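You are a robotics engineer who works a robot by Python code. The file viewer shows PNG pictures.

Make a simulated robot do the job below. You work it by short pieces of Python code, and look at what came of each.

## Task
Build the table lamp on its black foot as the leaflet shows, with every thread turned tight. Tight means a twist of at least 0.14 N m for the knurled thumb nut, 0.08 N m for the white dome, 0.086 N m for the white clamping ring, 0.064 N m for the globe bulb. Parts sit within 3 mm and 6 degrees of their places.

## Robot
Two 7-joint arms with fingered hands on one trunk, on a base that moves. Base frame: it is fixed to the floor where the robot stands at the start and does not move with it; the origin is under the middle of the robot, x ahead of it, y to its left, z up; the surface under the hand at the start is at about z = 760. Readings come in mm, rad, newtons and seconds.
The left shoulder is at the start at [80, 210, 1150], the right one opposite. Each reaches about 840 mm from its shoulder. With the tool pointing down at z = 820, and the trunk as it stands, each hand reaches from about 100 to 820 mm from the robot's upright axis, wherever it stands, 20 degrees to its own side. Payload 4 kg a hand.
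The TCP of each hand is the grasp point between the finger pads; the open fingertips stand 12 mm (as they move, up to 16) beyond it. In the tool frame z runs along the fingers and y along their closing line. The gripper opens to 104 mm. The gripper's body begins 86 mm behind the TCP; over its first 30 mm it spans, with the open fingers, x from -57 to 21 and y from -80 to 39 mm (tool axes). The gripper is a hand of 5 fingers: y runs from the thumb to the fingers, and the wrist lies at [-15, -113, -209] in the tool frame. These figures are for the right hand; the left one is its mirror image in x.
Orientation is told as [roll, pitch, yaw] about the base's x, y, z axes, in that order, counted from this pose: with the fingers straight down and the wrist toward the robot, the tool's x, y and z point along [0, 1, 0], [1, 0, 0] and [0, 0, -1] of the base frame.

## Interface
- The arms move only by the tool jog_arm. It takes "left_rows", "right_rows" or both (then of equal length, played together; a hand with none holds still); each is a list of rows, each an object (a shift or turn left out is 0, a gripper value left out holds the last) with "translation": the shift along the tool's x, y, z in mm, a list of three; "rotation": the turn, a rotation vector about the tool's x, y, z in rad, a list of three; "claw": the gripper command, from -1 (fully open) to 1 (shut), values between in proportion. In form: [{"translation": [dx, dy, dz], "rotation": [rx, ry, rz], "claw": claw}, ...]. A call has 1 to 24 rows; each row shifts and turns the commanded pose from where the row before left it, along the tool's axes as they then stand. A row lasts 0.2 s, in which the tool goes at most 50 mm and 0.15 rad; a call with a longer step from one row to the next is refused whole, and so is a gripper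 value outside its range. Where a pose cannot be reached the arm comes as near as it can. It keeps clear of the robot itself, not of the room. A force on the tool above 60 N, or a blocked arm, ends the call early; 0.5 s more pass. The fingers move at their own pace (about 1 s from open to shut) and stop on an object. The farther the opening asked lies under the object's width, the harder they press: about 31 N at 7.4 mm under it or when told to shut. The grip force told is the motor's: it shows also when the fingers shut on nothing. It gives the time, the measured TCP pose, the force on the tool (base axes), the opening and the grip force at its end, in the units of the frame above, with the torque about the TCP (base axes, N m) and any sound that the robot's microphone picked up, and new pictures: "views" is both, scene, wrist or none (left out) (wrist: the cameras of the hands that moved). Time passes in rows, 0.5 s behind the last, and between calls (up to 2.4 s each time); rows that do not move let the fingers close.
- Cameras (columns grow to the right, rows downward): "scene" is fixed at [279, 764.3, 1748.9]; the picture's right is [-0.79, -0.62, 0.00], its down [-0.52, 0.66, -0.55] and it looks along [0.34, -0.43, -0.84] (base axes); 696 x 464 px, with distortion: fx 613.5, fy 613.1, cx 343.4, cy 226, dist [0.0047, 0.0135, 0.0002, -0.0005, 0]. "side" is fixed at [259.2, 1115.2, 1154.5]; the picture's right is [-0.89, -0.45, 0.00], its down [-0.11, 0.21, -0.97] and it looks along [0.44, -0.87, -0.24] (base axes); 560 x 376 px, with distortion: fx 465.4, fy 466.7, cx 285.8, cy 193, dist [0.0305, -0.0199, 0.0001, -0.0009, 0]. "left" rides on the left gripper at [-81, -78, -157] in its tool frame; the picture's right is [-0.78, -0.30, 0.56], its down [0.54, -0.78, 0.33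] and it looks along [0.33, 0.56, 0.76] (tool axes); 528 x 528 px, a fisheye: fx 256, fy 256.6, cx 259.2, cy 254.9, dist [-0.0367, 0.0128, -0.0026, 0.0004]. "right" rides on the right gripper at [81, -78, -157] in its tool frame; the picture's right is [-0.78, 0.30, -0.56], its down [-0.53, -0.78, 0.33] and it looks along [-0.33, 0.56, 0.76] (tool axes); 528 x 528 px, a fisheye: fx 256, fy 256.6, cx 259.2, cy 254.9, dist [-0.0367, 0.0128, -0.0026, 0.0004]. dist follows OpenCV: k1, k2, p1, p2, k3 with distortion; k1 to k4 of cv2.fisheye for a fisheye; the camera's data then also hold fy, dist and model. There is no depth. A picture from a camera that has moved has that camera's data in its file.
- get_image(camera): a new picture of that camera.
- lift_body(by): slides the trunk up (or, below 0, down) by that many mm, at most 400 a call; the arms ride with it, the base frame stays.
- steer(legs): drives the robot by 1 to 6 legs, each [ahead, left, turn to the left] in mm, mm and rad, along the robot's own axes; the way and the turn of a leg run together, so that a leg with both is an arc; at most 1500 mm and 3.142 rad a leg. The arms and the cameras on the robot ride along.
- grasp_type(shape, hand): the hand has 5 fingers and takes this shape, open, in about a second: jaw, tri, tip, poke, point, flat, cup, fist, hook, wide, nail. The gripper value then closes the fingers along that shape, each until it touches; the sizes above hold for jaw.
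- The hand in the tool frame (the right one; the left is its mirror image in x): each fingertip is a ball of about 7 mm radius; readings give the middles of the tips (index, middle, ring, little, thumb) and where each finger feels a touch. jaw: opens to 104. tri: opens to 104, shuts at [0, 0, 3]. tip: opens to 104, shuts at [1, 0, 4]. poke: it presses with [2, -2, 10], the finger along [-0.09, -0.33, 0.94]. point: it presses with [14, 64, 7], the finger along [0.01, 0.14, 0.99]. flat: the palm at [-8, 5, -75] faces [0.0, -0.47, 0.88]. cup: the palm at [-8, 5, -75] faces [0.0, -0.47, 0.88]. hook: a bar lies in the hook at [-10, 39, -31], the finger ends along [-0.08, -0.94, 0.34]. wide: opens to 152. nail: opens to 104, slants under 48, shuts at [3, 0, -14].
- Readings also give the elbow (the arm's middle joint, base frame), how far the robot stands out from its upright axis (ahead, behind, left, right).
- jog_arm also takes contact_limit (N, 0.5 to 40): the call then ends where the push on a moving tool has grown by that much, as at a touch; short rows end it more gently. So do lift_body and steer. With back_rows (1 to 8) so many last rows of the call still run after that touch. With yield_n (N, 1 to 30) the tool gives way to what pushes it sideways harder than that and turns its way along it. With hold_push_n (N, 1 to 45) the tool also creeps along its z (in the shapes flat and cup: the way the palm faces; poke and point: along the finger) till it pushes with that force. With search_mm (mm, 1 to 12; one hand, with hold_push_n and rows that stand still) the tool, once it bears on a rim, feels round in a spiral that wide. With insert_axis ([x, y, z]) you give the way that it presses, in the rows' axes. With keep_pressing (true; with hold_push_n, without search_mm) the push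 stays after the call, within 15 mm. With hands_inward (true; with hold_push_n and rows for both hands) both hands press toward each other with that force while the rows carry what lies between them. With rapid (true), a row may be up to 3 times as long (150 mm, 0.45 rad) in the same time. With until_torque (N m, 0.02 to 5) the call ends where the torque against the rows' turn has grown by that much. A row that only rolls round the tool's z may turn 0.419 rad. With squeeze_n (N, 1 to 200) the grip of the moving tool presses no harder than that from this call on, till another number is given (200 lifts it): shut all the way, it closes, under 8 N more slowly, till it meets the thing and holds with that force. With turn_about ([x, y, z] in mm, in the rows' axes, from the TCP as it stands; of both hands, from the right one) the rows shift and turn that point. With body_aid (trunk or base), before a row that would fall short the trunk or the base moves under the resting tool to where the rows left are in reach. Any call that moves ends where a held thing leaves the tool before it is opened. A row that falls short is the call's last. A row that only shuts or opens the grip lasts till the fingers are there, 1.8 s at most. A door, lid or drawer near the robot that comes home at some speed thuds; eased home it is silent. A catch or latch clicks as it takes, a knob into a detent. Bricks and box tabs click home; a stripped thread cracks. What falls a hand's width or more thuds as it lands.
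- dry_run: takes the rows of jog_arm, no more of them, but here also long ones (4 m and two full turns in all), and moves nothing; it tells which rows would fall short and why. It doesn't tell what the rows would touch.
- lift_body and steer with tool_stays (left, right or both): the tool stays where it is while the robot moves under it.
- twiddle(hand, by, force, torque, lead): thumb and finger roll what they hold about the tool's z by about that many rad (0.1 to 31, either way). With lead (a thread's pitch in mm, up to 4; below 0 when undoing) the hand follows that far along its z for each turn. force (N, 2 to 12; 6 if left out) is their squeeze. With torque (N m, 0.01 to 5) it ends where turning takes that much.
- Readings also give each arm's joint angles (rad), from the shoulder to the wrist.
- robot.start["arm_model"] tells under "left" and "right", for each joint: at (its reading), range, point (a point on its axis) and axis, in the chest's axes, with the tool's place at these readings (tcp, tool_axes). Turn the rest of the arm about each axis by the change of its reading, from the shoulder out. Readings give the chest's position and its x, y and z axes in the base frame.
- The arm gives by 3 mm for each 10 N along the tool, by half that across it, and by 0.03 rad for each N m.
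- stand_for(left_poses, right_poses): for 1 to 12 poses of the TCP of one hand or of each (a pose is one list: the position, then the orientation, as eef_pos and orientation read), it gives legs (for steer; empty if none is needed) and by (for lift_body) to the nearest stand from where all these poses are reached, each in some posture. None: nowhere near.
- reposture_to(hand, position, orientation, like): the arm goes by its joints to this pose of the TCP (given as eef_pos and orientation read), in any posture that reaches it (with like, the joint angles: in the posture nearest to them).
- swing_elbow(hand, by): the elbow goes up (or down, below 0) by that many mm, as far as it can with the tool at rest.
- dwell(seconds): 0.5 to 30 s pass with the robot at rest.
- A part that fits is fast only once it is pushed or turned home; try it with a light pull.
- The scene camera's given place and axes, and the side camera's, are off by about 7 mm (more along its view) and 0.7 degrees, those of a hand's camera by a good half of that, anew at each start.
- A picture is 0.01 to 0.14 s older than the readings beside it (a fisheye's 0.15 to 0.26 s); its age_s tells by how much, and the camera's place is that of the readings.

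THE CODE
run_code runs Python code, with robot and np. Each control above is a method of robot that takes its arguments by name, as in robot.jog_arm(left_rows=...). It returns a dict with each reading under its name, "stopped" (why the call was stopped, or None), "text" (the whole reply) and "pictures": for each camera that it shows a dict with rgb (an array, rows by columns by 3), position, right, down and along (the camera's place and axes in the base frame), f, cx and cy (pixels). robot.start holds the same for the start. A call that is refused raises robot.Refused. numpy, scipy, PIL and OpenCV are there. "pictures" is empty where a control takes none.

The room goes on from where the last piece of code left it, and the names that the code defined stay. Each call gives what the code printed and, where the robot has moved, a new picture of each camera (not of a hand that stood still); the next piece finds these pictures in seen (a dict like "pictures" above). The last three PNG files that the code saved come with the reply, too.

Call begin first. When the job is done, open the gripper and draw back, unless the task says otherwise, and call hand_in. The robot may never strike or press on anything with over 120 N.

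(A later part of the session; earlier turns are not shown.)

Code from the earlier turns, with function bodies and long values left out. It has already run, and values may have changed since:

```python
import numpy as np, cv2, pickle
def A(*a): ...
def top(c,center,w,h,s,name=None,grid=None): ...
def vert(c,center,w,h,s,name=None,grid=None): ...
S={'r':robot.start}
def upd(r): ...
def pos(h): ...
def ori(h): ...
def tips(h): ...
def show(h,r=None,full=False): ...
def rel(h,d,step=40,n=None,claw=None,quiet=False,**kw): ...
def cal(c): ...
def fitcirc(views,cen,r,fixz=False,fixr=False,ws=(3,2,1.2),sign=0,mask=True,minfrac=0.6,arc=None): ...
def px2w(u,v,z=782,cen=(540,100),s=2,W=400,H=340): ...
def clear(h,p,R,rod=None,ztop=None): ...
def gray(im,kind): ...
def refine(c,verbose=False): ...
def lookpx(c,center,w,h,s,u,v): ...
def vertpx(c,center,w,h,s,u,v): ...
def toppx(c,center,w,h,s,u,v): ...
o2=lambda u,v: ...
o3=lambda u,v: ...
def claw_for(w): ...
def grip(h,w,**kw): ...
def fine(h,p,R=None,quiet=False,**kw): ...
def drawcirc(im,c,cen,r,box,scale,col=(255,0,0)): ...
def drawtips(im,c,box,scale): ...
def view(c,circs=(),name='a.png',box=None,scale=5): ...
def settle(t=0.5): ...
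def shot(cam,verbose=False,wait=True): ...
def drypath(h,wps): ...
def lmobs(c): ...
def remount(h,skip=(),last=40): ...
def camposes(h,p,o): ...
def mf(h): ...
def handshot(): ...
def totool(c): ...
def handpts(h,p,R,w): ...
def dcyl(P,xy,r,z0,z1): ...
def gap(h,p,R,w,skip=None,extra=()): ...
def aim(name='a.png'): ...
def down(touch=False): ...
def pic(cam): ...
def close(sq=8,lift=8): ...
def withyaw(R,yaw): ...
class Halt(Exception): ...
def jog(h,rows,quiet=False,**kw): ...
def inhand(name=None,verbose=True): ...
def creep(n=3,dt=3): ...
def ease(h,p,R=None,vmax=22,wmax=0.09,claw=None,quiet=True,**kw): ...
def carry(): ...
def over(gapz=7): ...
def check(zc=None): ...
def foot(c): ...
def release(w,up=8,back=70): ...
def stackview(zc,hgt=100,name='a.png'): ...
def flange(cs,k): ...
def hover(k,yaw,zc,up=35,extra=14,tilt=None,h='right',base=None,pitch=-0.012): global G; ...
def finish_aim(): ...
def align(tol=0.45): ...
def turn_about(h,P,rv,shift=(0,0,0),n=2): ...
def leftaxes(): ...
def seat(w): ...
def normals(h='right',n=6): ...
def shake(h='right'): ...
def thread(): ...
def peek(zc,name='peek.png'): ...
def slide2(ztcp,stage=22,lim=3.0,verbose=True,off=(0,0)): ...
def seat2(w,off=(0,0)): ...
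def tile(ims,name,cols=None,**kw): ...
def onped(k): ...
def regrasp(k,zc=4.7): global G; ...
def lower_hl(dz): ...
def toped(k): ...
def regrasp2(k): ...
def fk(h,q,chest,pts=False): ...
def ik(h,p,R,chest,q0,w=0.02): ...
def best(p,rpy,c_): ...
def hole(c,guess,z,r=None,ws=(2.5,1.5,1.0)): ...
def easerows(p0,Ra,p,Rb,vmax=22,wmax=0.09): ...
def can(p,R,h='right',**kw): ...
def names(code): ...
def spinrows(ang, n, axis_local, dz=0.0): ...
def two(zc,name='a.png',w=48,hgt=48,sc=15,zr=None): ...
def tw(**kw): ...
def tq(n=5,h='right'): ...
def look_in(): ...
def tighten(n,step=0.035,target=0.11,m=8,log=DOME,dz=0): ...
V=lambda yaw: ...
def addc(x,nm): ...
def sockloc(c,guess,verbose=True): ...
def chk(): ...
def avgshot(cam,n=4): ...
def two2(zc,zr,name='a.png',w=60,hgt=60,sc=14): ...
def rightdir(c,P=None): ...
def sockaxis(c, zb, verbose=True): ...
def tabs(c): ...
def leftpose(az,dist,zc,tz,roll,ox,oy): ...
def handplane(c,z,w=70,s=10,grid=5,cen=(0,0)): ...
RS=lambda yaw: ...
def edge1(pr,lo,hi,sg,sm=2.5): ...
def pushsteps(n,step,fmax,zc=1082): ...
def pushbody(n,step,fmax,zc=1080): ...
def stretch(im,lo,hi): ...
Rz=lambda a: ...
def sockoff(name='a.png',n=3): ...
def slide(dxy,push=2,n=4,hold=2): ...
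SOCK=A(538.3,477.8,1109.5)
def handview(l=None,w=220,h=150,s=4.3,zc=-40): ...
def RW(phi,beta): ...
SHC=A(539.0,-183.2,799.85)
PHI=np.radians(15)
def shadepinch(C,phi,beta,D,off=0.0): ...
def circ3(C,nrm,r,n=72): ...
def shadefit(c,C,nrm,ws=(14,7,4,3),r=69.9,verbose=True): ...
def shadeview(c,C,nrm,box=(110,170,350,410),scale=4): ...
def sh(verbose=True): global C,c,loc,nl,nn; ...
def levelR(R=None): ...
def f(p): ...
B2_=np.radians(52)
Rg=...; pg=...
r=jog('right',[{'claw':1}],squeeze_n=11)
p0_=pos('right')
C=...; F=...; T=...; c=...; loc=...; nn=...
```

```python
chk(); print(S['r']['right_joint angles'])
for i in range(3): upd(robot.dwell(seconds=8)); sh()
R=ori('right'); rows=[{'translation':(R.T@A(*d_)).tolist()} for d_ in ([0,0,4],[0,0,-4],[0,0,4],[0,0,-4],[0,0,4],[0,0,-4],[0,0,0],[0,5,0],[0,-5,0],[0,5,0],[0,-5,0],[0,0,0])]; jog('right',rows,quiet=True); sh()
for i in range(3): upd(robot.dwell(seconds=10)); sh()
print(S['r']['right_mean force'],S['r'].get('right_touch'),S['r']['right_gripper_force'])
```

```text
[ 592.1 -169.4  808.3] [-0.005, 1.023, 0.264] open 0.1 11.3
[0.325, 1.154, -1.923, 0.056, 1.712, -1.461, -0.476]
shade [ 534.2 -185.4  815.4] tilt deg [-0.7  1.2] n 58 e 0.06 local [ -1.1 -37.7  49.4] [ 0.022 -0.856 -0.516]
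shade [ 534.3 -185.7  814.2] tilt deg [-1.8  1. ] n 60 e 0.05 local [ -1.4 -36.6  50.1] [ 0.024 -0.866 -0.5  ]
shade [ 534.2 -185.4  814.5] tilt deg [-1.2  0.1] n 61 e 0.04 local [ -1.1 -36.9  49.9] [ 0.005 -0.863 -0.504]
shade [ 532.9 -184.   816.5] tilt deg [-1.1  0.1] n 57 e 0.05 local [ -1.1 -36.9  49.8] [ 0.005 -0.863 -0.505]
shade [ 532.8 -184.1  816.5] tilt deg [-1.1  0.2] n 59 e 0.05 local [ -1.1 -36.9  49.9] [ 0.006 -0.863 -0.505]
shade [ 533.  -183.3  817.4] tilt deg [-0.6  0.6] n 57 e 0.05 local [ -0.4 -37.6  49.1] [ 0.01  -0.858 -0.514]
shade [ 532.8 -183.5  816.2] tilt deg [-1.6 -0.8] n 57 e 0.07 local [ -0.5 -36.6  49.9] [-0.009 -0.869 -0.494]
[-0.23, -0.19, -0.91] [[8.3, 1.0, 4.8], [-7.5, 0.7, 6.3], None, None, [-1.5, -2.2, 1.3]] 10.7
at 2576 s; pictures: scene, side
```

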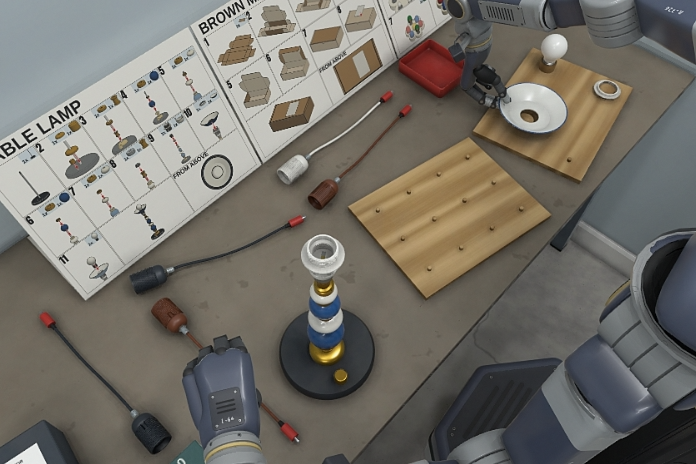

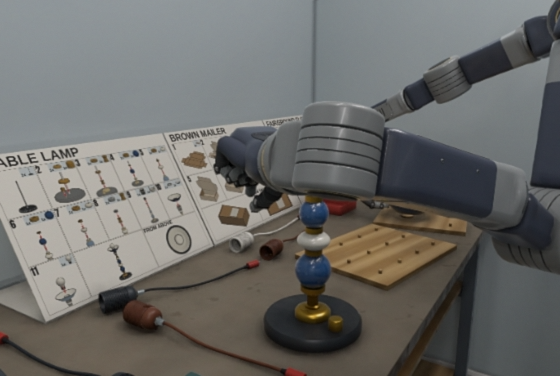

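```python
RL=levelR(); PH0=15.0
def shadepose(Cw,phi): 
    R=Rz(np.radians(phi-PH0))@RL; return A(*Cw)-R@loc,R
chest=np.array(S['r']['chest position']); q=np.array(S['r']['right_joint angles']); print(chest)
WP=[((525,-180,860),15),((530,-20,865),-5),((530,170,865),-35),((530,300,880),-60),((535,320,1165),-65),((538.3,477.8,1165),-65),((538.3,477.8,1120),-65)]
for Cw,phi in WP:
    p,R=shadepose(Cw,phi); q,e,mg,j=ik('right',p,R,chest,q); print(Cw,phi,p.round(),q.round(2),round(e,1),round(mg,2),j,fk('right',q,chest,True)[2][[3,5]].round().tolist())
for phi in (-55,-65,-75,-85):
  for dy,dz in ((0,0),(60,0),(60,80),(100,80)):
    p,R=shadepose((538.3,477.8,1150),phi); q2,e,mg,j=ik('right',p,R,chest+A(0,dy,dz),q); print(phi,dy,dz,q2.round(2),round(e,1),round(mg,2),j)
```

```text
[ 108.5  212.8 1265.2]
(525, -180, 860) 15 [ 584. -163.  853.] [ 0.48  1.19 -1.57  0.39  1.28 -1.61 -0.31] 0.0 0.35 4 [[425.0, -144.0, 1154.0], [709.0, -142.0, 1055.0]]
(530, -20, 865) -5 [591. -25. 858.] [ 0.37  1.18 -1.56  0.52  1.45 -1.64  0.25] 0.0 0.36 6 [[438.0, -118.0, 1152.0], [716.0, -48.0, 1060.0]]
(530, 170, 865) -35 [581. 135. 858.] [ 0.34  1.12 -1.53  0.82  1.57 -1.5   1.06] 0.0 0.51 6 [[434.0, -108.0, 1134.0], [677.0, 53.0, 1060.0]]
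(530, 300, 880) -60 [561. 247. 873.] [ 0.32  1.03 -1.48  1.13  1.45 -1.33  1.78] 0.0 0.68 6 [[424.0, -98.0, 1110.0], [614.0, 132.0, 1075.0]]
(535, 320, 1165) -65 [ 562.  265. 1158.] [ 0.31  1.65 -1.32  1.31  1.93 -1.61  2.19] 0.0 0.4 6 [[465.0, -110.0, 1283.0], [604.0, 145.0, 1360.0]]
(538.3, 477.8, 1165) -65 [ 565.  422. 1158.] [-0.2   1.63 -1.28  0.87  1.77 -1.59  2.24] 0.0 0.41 6 [[484.0, 41.0, 1279.0], [607.0, 303.0, 1360.0]]
(538.3, 477.8, 1120) -65 [ 565.  422. 1113.] [-0.18  1.54 -1.3   0.92  1.72 -1.53  2.23] 0.0 0.48 6 [[485.0, 36.0, 1253.0], [607.0, 303.0, 1315.0]]
-55 0 0 [-0.3   1.62 -1.26  0.65  1.74 -1.66  1.95] 0.0 0.34 6
-55 60 0 [-0.08  1.62 -1.32  0.89  1.84 -1.65  1.98] 0.0 0.35 6
-55 60 80 [-0.06  1.47 -1.37  0.93  1.75 -1.53  1.94] 0.0 0.47 6
-55 100 80 [ 0.07  1.47 -1.4   1.05  1.79 -1.53  1.93] 0.0 0.47 6
-65 0 0 [-0.19  1.6  -1.28  0.89  1.74 -1.58  2.24] 0.0 0.43 6
-65 60 0 [ 0.01  1.61 -1.32  1.09  1.82 -1.57  2.24] 0.0 0.44 6
-65 60 80 [ 0.03  1.45 -1.38  1.13  1.71 -1.45  2.2 ] 0.0 0.55 6
-65 100 80 [ 0.16  1.46 -1.41  1.23  1.75 -1.46  2.18] 0.0 0.55 6
-75 0 0 [-0.12  1.59 -1.29  1.08  1.71 -1.5   2.52] 0.0 0.48 7
-75 60 0 [ 0.08  1.6  -1.32  1.26  1.78 -1.5   2.51] 0.0 0.49 7
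-75 60 80 [ 0.1   1.44 -1.39  1.3   1.65 -1.39  2.47] 0.0 0.53 7
-75 100 80 [ 0.23  1.44 -1.42  1.39  1.69 -1.39  2.44] 0.0 0.56 7
-85 0 0 [-0.08  1.59 -1.3   1.23  1.64 -1.46  2.8 ] 0.0 0.21 7
-85 60 0 [ 0.12  1.61 -1.33  1.41  1.72 -1.44  2.78] 0.0 0.23 7
-85 60 80 [ 0.13  1.4  -1.38  1.44  1.54 -1.36  2.75] 0.0 0.25 7
-85 100 80 [ 0.27  1.42 -1.42  1.54  1.59 -1.35  2.72] 0.0 0.29 7
at 2576 s; pictures: none, as the robot has not moved
```

```python
rel('left',[0,0,28],step=8,quiet=True); show('left')
def goshade(Cw,phi,vmax=14,wmax=0.04):
    p,R=shadepose(Cw,phi); ease('right',p,R,vmax=vmax,wmax=wmax); sh(); print('   F',S['r']['right_mean force'],S['r']['right_gripper_force'],S['r']['right_joint angles'])
    if np.linalg.norm(loc-A(-0.8,-37,49.7))>4: raise Halt('moved in hand')
goshade((525,-180,850),15,vmax=5)
goshade((530,-20,855),-5)
goshade((530,170,855),-35)
goshade((530,290,870),-60)
```

```text
left t 2576.7 pos [558.5, 625.7, 1037.7] rpy [0.006, -0.695, -0.651] F [0.0, 0.0, 0.0] T [-0.01, 0.02, 0.0] open 7.7 grip 0.1 stop None
    {'right_touch': [[8.0, 0.7, 4.2], [-8.4, 1.1, 5.2], None, None, [-1.0, -2.9, 2.5]], "left joints allow a turn about the tool's z of": [2.094, -2.443]}
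shade [ 525.7 -180.2  853. ] tilt deg [ 2.2 -0.8] n 95 e 0.12 local [  0.5 -38.1  48.8] [-0.03  -0.854 -0.519]
   F [0.27, -0.1, -0.98] 11.4 [0.457, 1.251, -1.988, 0.354, 1.705, -1.511, -0.323]
shade [528.3 -17.7 851.7] tilt deg [2.3 4.1] n 102 e 0.16 local [  1.4 -37.9  49.8] [ 0.062 -0.849 -0.525]
   F [-0.23, 0.18, -1.27] 11.0 [0.374, 1.253, -1.899, 0.525, 1.782, -1.525, 0.246]
shade [530.8 170.5 856.4] tilt deg [2.7 1. ] n 100 e 0.08 local [  0.6 -38.2  49.3] [ 0.034 -0.854 -0.52 ]
   F [0.03, 0.08, -1.02] 11.3 [0.344, 1.239, -1.845, 0.822, 1.876, -1.34, 1.031]
shade [530.9 289.8 871.2] tilt deg [ 2.6 -0. ] n 98 e 0.06 local [  0.9 -38.3  48.3] [ 0.027 -0.857 -0.515]
   F [-0.36, 0.17, -1.01] 10.8 [0.339, 1.265, -1.883, 1.148, 1.841, -1.066, 1.749]
at 2594 s; pictures: scene, right, left, side
```

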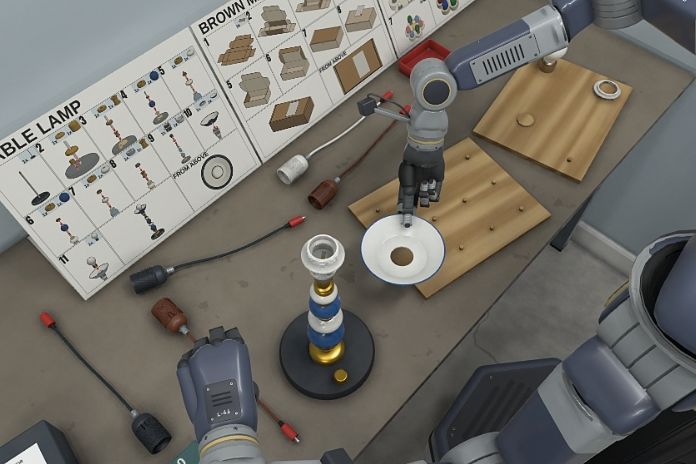

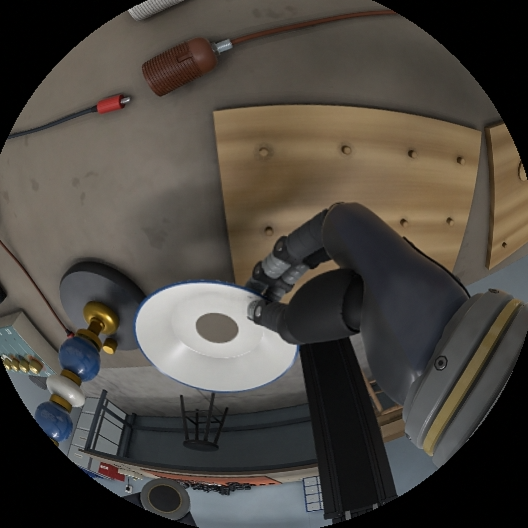

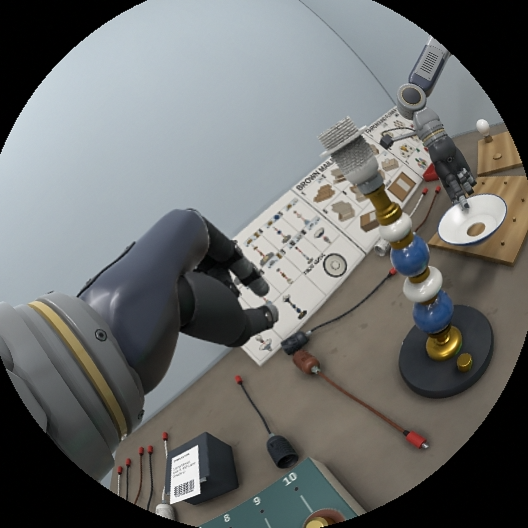

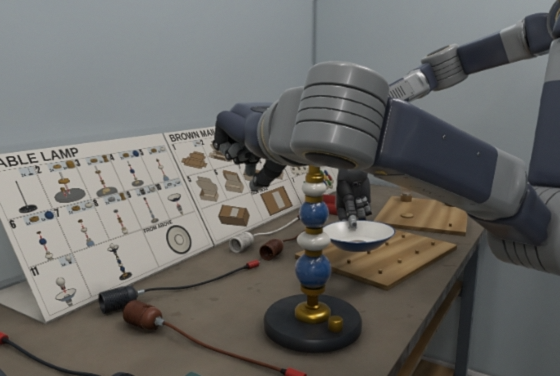

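```python
RL=levelR(); PH0=-60.0
goshade((535,315,1160),-65,vmax=18)
goshade((538.3,477.8,1157),-65,vmax=11)
cl=shot('left'); tile([shadeview(c,C,nn,box=(120,240,340,420),scale=4),vert(cl,[SOCK[0],SOCK[1],1125],160,110,6.4,grid=10)],'a.png');
```

```text
shade [ 534.7  314.6 1159.2] tilt deg [-0.9  0.2] n 98 e 0.06 local [ -0.8 -37.1  49. ] [ 0.016 -0.862 -0.506]
   F [-0.24, -0.34, -0.79] 10.8 [0.389, 1.81, -1.531, 1.381, 2.107, -1.421, 2.126]
shade [ 538.9  477.9 1157. ] tilt deg [-2.9  0.6] n 98 e 0.08 local [ -0.5 -36.6  49.4] [-0.011 -0.872 -0.489]
   F [0.24, 0.05, -0.54] 10.7 [-0.141, 1.782, -1.597, 0.949, 2.044, -1.41, 2.22]
at 2606 s; pictures: scene, right, side, a.png
```

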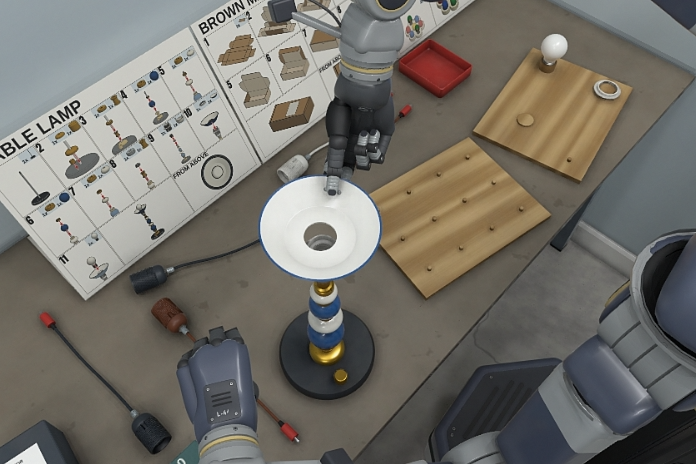

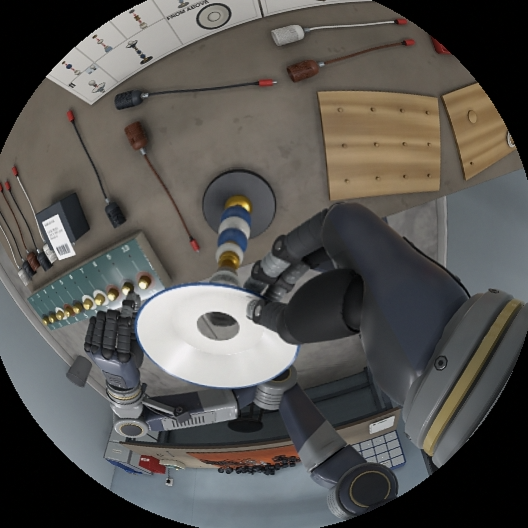

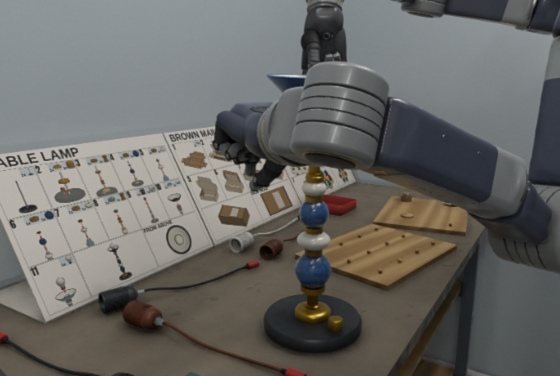

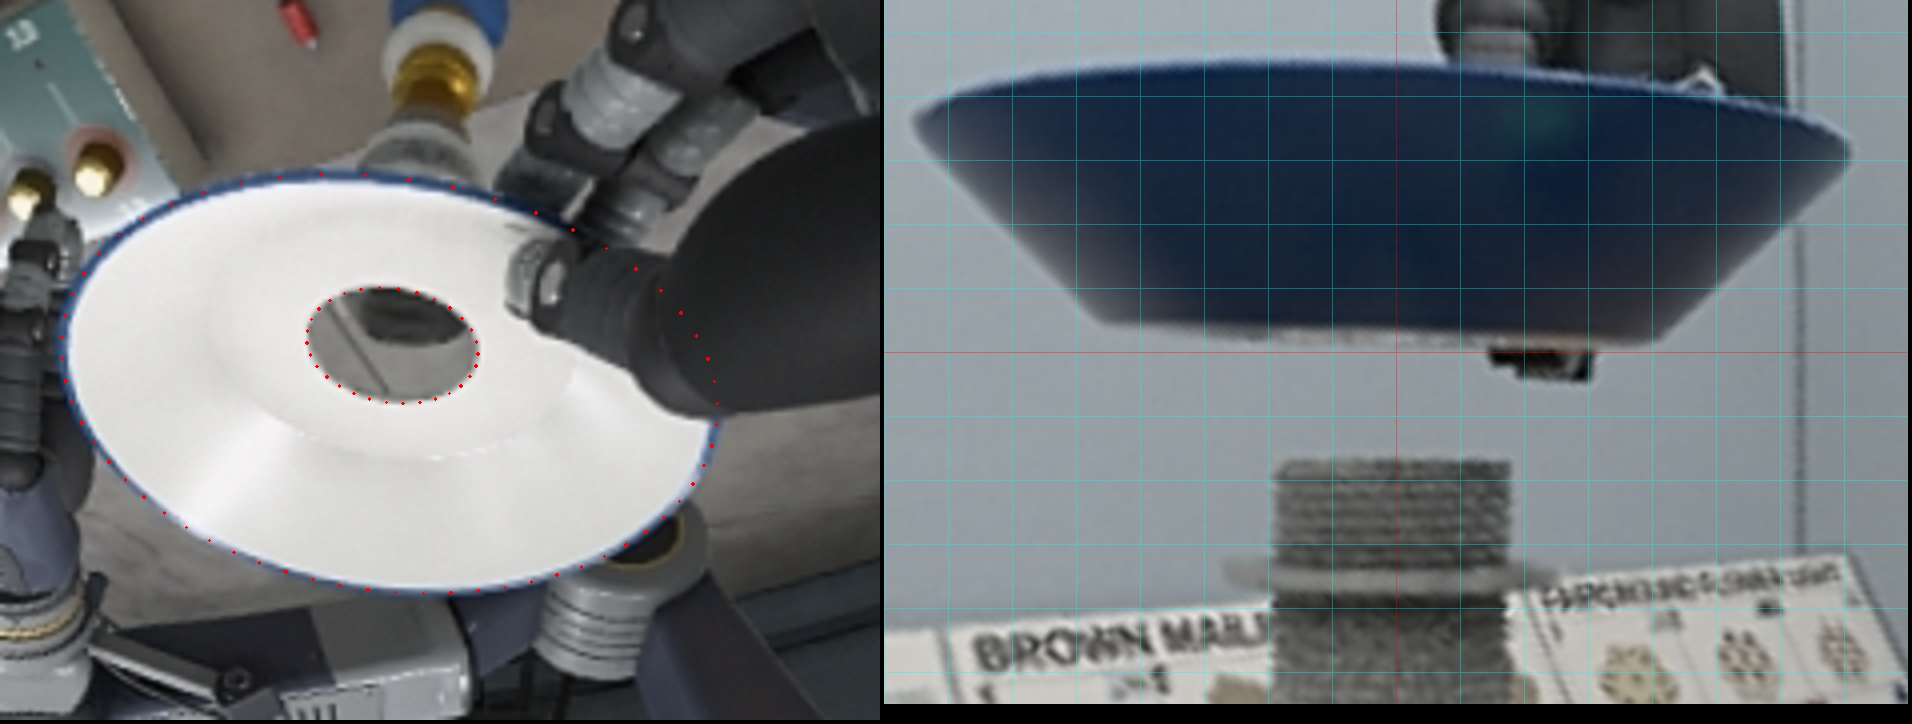

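```python
def shadeoff(name='a.png'):
    global cl
    sh(); cl=avgshot('left',2); H=C-nn*26.2
    s=6; im=np.asarray(vert(cl,[SOCK[0],SOCK[1],H[2]+1.5],120,4,s)).astype(float).mean(2).mean(0)
    fl=(edge1(im,40,140,-1,2)+edge1(im,580,690,1,2))/2/s-60
    im=np.asarray(vert(cl,[SOCK[0],SOCK[1],1078],60,10,s)).astype(float); g=im.mean(2).mean(0); sk=(edge1(g,40,100,-1,2)+edge1(g,260,320,1,2))/2/s-30
    print('hole',H.round(1),'minus socket',(H-SOCK).round(1),'| left view: floor',round(fl,2),'socket',round(sk,2),'pred',round((H-SOCK)@rightdir(cl),2),'F',S['r']['right_mean force'])
    if name: tile([top(c,[SOCK[0],SOCK[1],min(1109.3,H[2]+1)],64,64,12,grid=5),vert(cl,[SOCK[0],SOCK[1],1108],110,70,10.5,grid=5)],name)
    return H
RL=levelR(); PH0=-65.0
goshade((538.3,477.8,1141),-65,vmax=3); H=shadeoff()
```

```text
shade [ 537.8  477.  1143.1] tilt deg [-0.3 -0.1] n 98 e 0.07 local [ -0.4 -36.5  49.5] [-0.013 -0.873 -0.487]
   F [-0.19, -0.16, -0.92] 10.8 [-0.136, 1.758, -1.616, 0.939, 2.087, -1.4, 2.197]
shade [ 537.6  476.9 1143.5] tilt deg [-0.8 -0.5] n 99 e 0.07 local [ -0.6 -36.6  49.4] [-0.024 -0.872 -0.489]
hole [ 538.   477.1 1117.3] minus socket [-0.3 -0.7  7.8] | left view: floor 0.82 socket -0.57 pred 0.71 F [0.49, 0.1, -0.76]
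at 2610 s; pictures: scene, right, side, a.png
```

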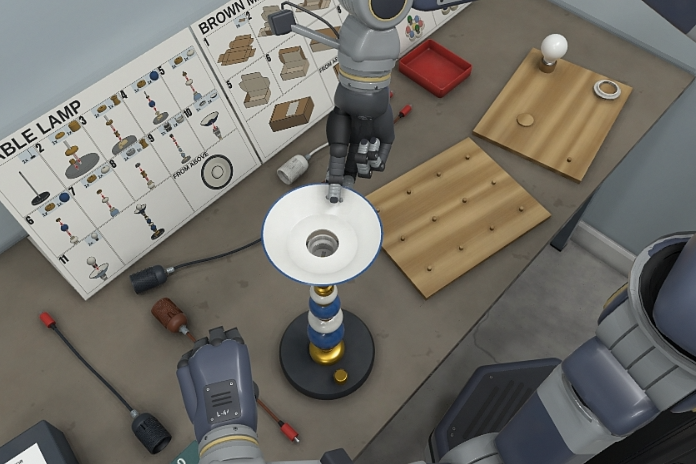

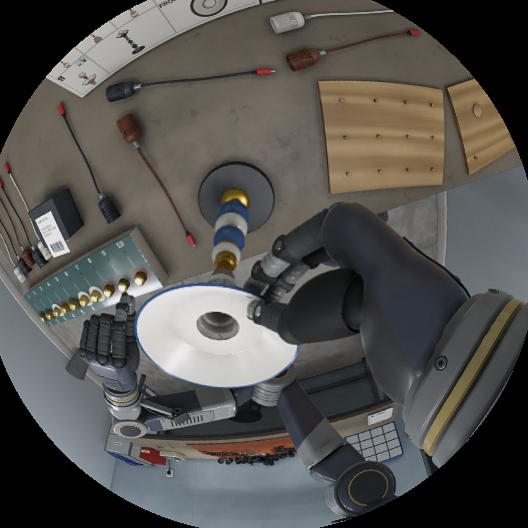

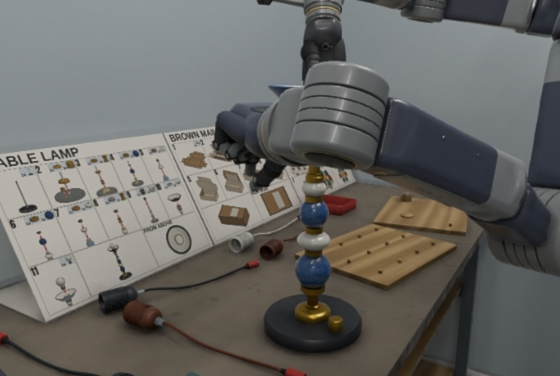

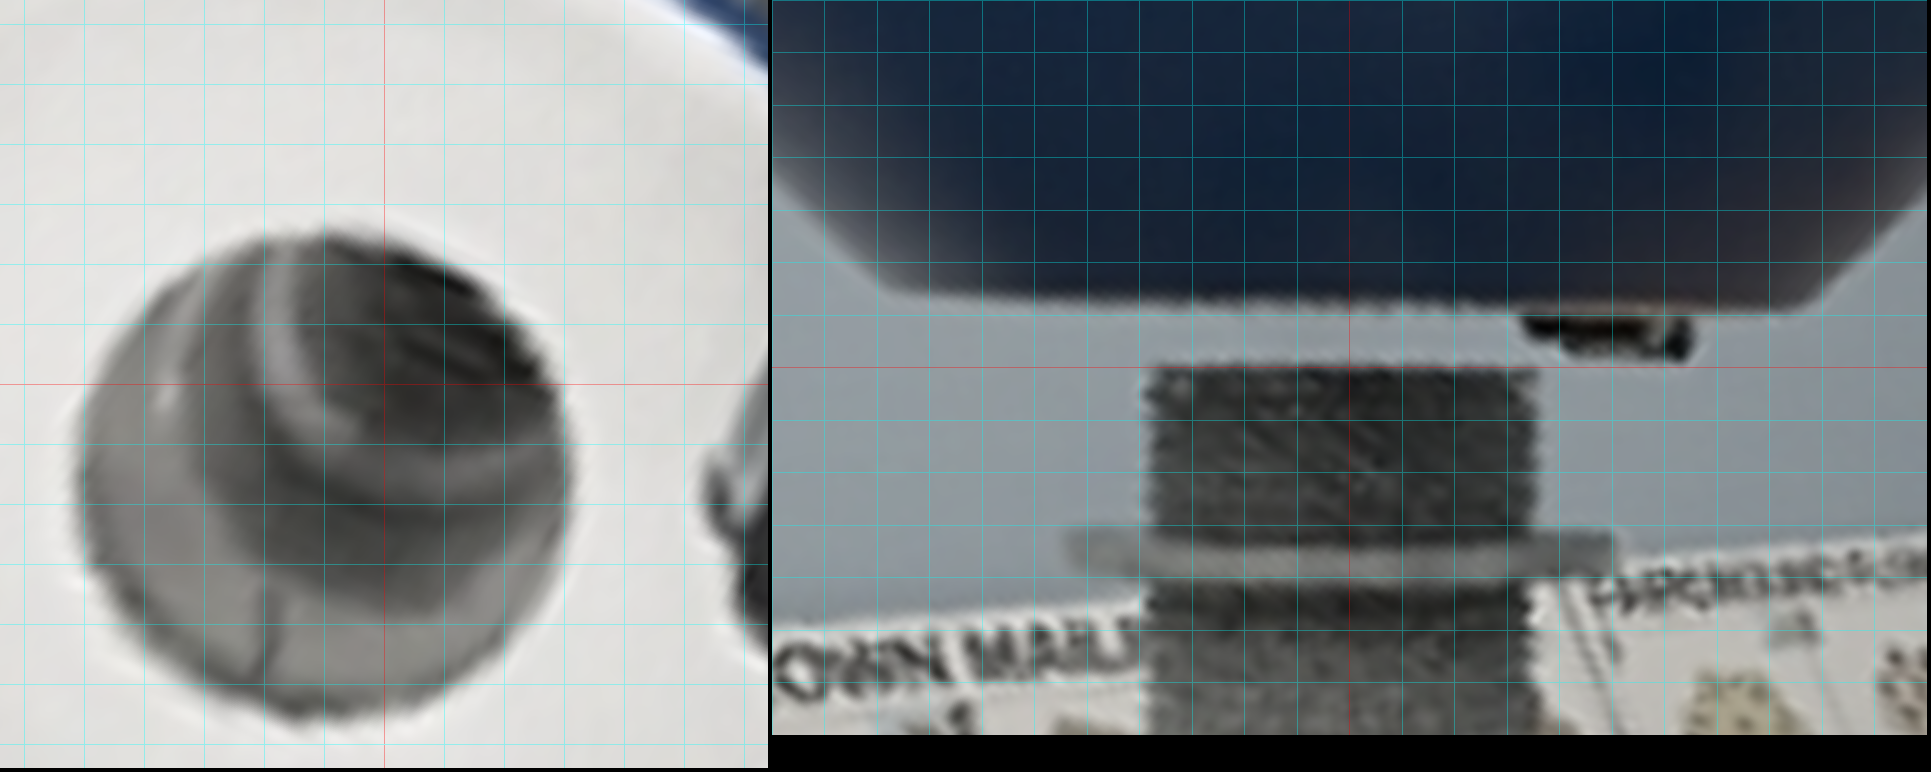

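```python
rel('right',[0.8,-0.2,-4.5],step=1.0,quiet=True); H=shadeoff()
```

```text
shade [ 538.3  476.8 1139. ] tilt deg [-0.8 -0.5] n 99 e 0.06 local [ -0.7 -36.6  49.5] [-0.024 -0.872 -0.489]
hole [ 538.6  477.  1112.8] minus socket [ 0.3 -0.8  3.3] | left view: floor 0.61 socket -0.5 pred 0.26 F [-0.12, 0.16, -0.92]
at 2612 s; pictures: scene, right, side, a.png
```

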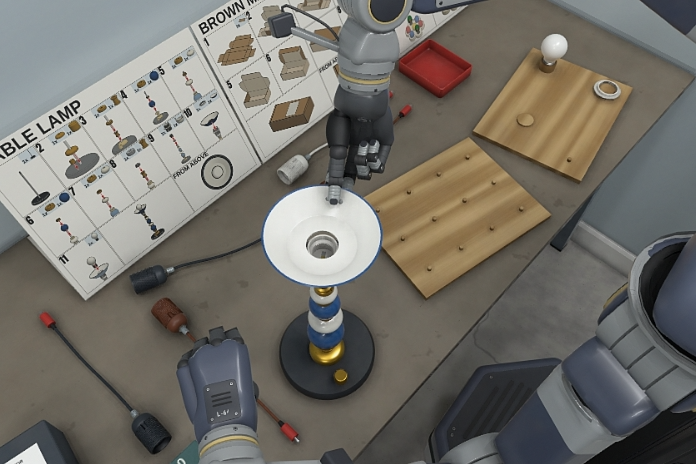

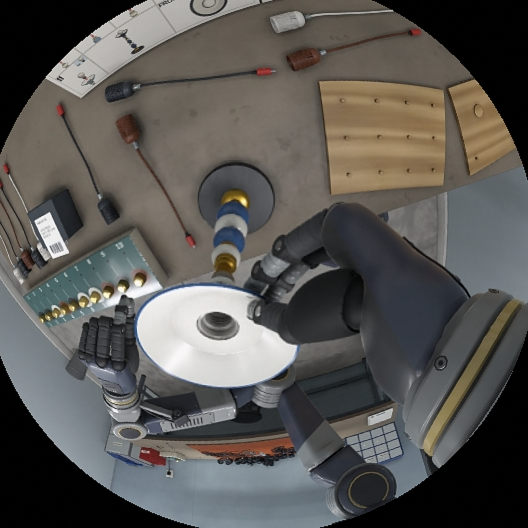

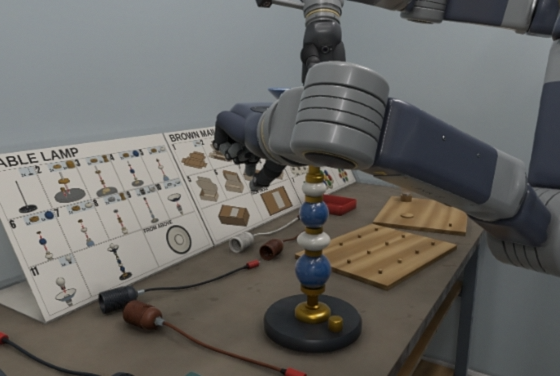

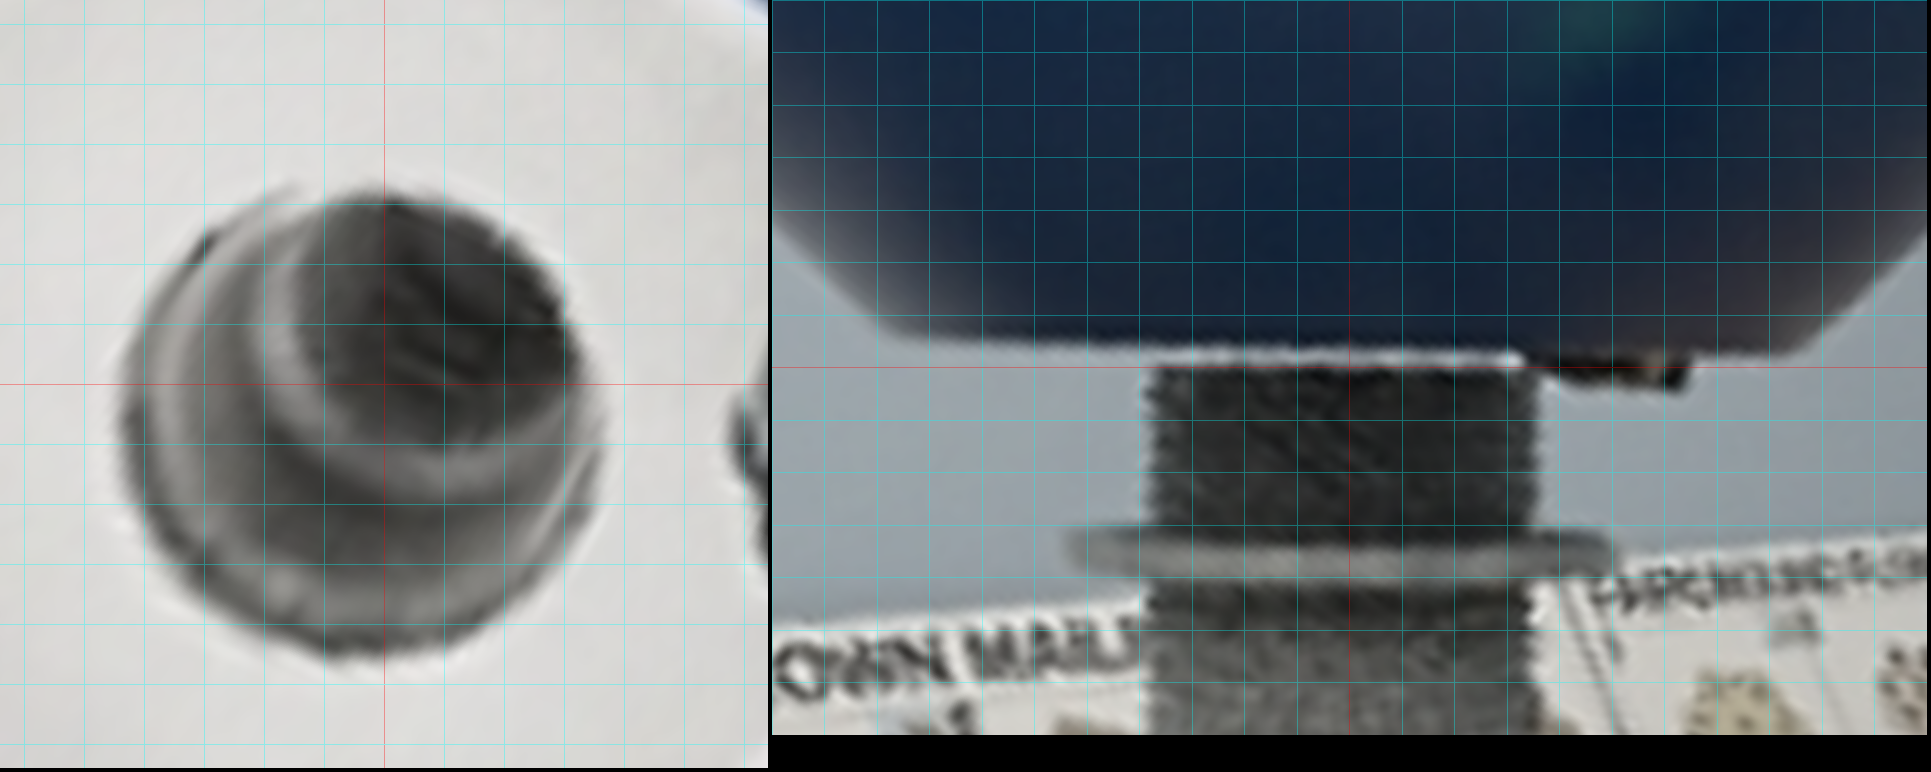

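```python
rel('right',[-0.4,0.4,-6],step=0.8,quiet=True); H=shadeoff()
```

```text
shade [ 537.3  477.1 1133.5] tilt deg [-0.8 -0.5] n 99 e 0.05 local [ -0.8 -36.6  49.5] [-0.023 -0.872 -0.49 ]
hole [ 537.6  477.3 1107.3] minus socket [-0.7 -0.5 -2.2] | left view: floor 0.96 socket -0.59 pred 0.83 F [-0.29, -0.4, -0.64]
at 2615 s; pictures: scene, right, side, a.png
```

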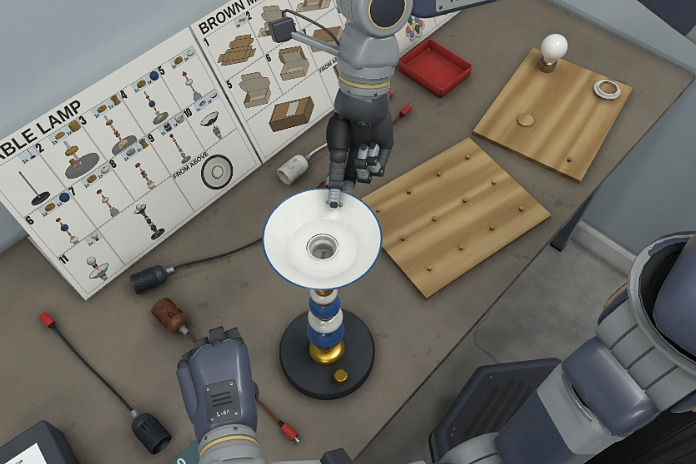

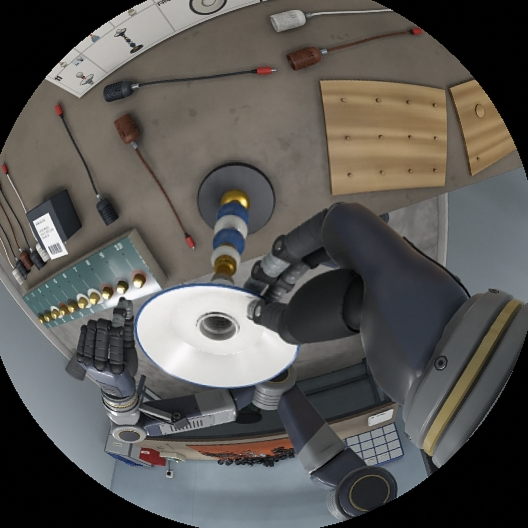

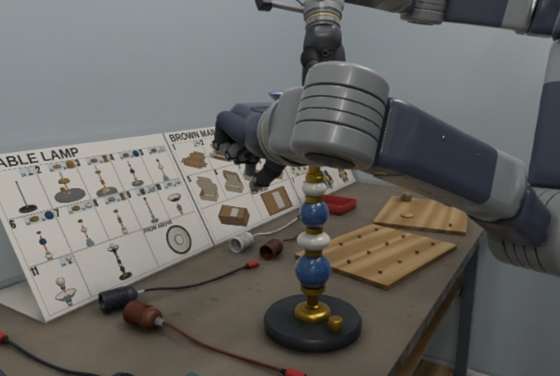

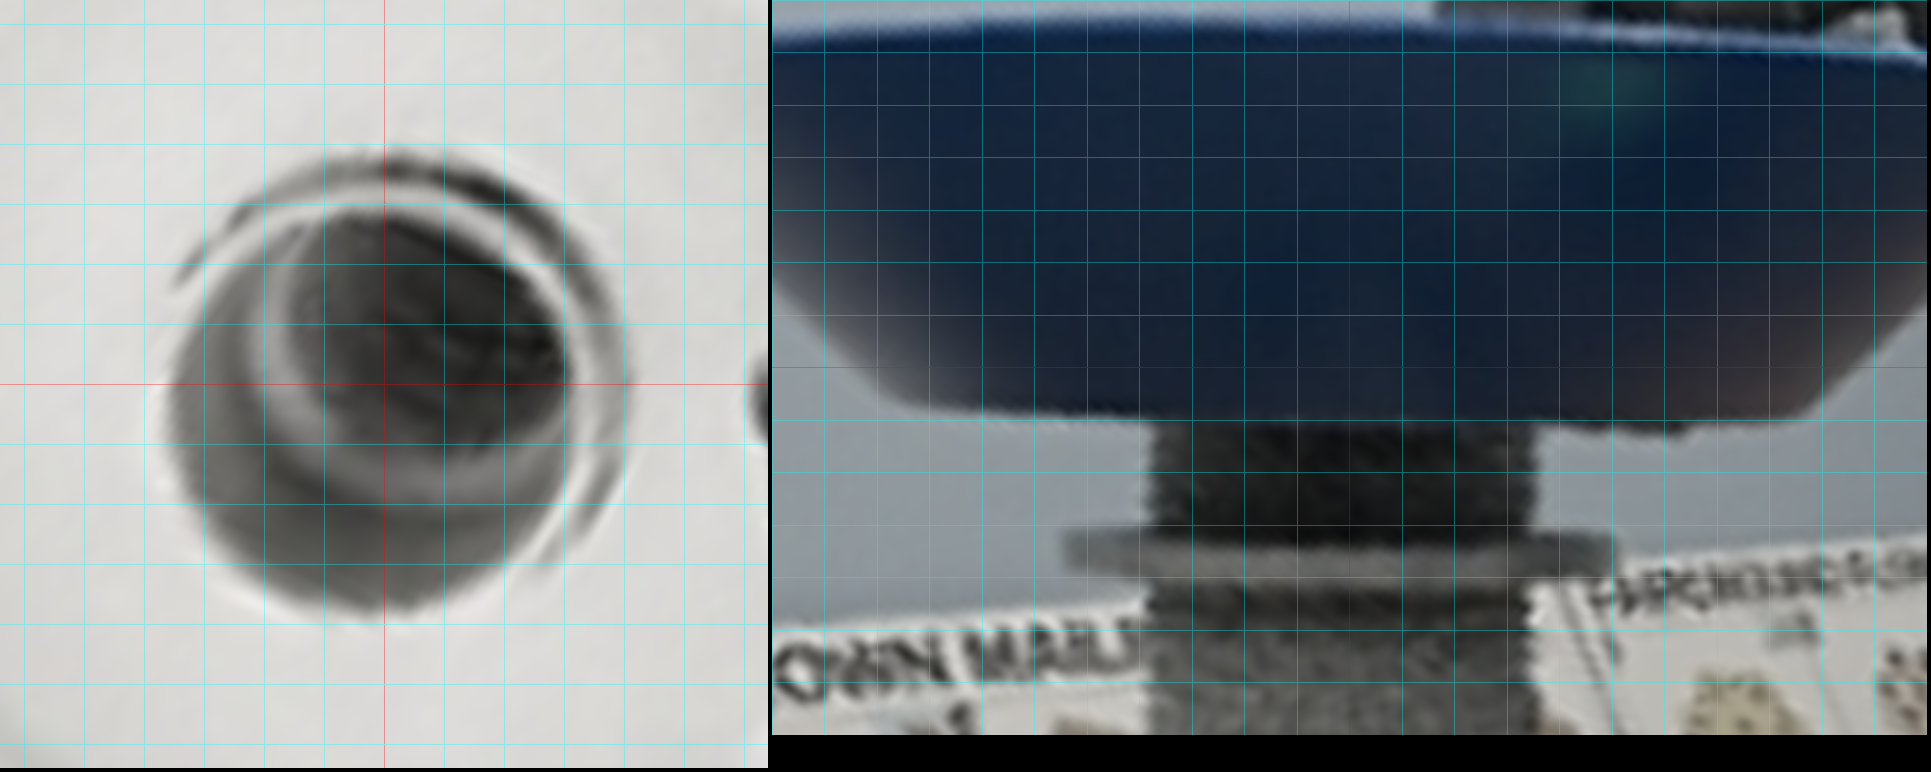

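```python
rel('right',[0.3,0.4,-7],step=1.0,quiet=True); H=shadeoff(None)
rel('right',[0,0,1096.6-H[2]],step=0.6,quiet=True); H=shadeoff()
```

```text
shade [ 537.8  477.4 1126.4] tilt deg [-0.3 -1.9] n 97 e 0.06 local [ -1.3 -37.9  48.4] [-0.027 -0.858 -0.513]
hole [ 537.9  478.3 1100.2] minus socket [-0.4  0.5 -9.3] | left view: floor 0.72 socket -0.61 pred -0.06 F [0.06, 0.12, -0.96]
shade [ 538.4  477.3 1123.1] tilt deg [ 0.1 -1.3] n 99 e 0.06 local [ -0.6 -37.7  48.6] [-0.019 -0.861 -0.508]
hole [ 538.4  477.9 1096.9] minus socket [  0.1   0.1 -12.6] | left view: floor 0.45 socket -0.57 pred -0.14 F [-0.31, -0.24, -0.88]
at 2621 s; pictures: scene, right, side, a.png
```

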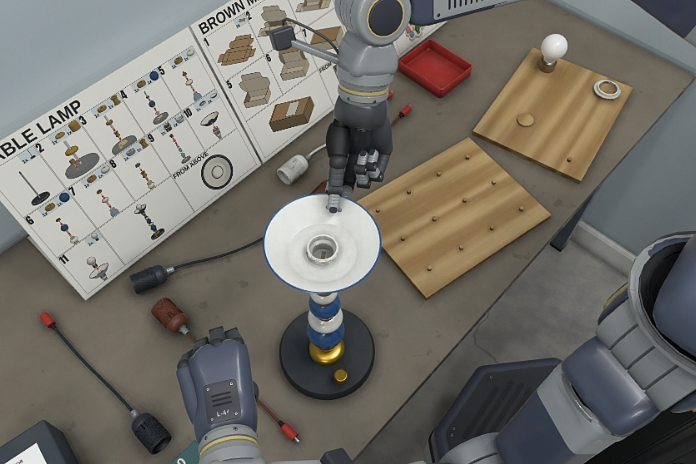

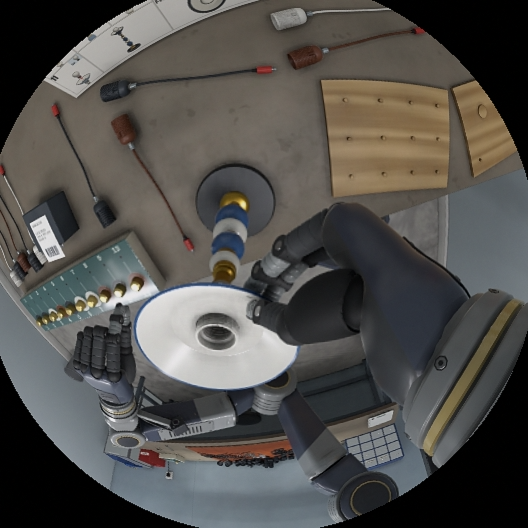

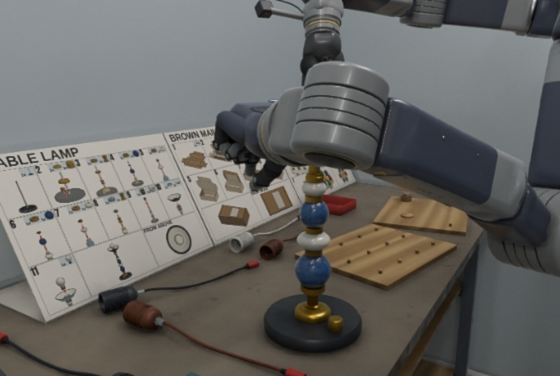

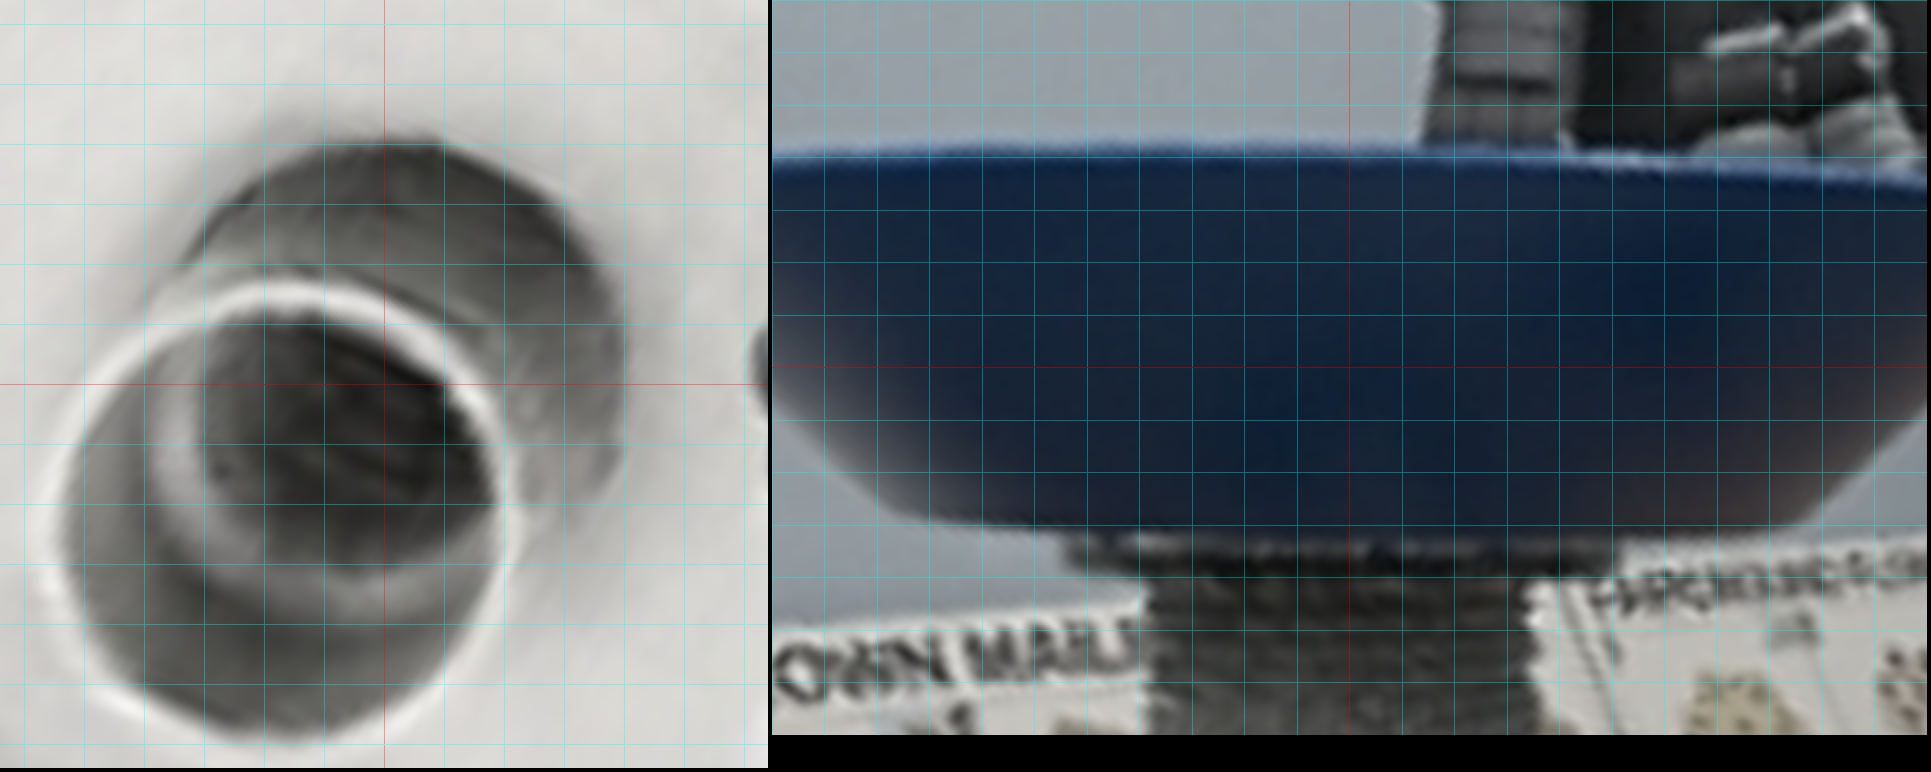

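```python
rel('right',[0,0,-1.4],step=0.5,quiet=True); H=shadeoff(None)
jog('right',[{'claw':1},{},{}],squeeze_n=4,quiet=True); H=shadeoff(None)
jog('right',[{'claw':0.86},{'claw':0.7},{},{}],quiet=True); print(S['r']['right_opening'],S['r'].get('heard')); H=shadeoff(); print(S['r'].get('right_touch'))
```

```text
shade [ 538.7  477.3 1122.1] tilt deg [ 1.2 -1.5] n 98 e 0.06 local [ -0.4 -38.1  48.2] [-0.003 -0.856 -0.516]
hole [ 538.2  478.  1095.9] minus socket [ -0.1   0.2 -13.6] | left view: floor -0.81 socket -0.45 pred -0.05 F [-0.13, -0.16, -0.55]
shade [ 538.7  477.4 1122.1] tilt deg [ 1.1 -1.5] n 97 e 0.06 local [ -0.2 -38.   48.4] [-0.004 -0.857 -0.515]
hole [ 538.2  478.1 1095.9] minus socket [ -0.1   0.3 -13.6] | left view: floor -0.83 socket -0.59 pred -0.12 F [0.03, -0.61, -0.03]
14.4 None
shade [ 538.6  477.7 1121.8] tilt deg [ 0.8 -1. ] n 100 e 0.06 local [ -0.3 -38.   49. ] [-0.005 -0.863 -0.505]
hole [ 538.2  478.1 1095.6] minus socket [ -0.1   0.3 -13.9] | left view: floor -0.7 socket -0.53 pred -0.15 F [-0.56, -0.14, -0.05]
None
at 2627 s; pictures: scene, right, side, a.png
```

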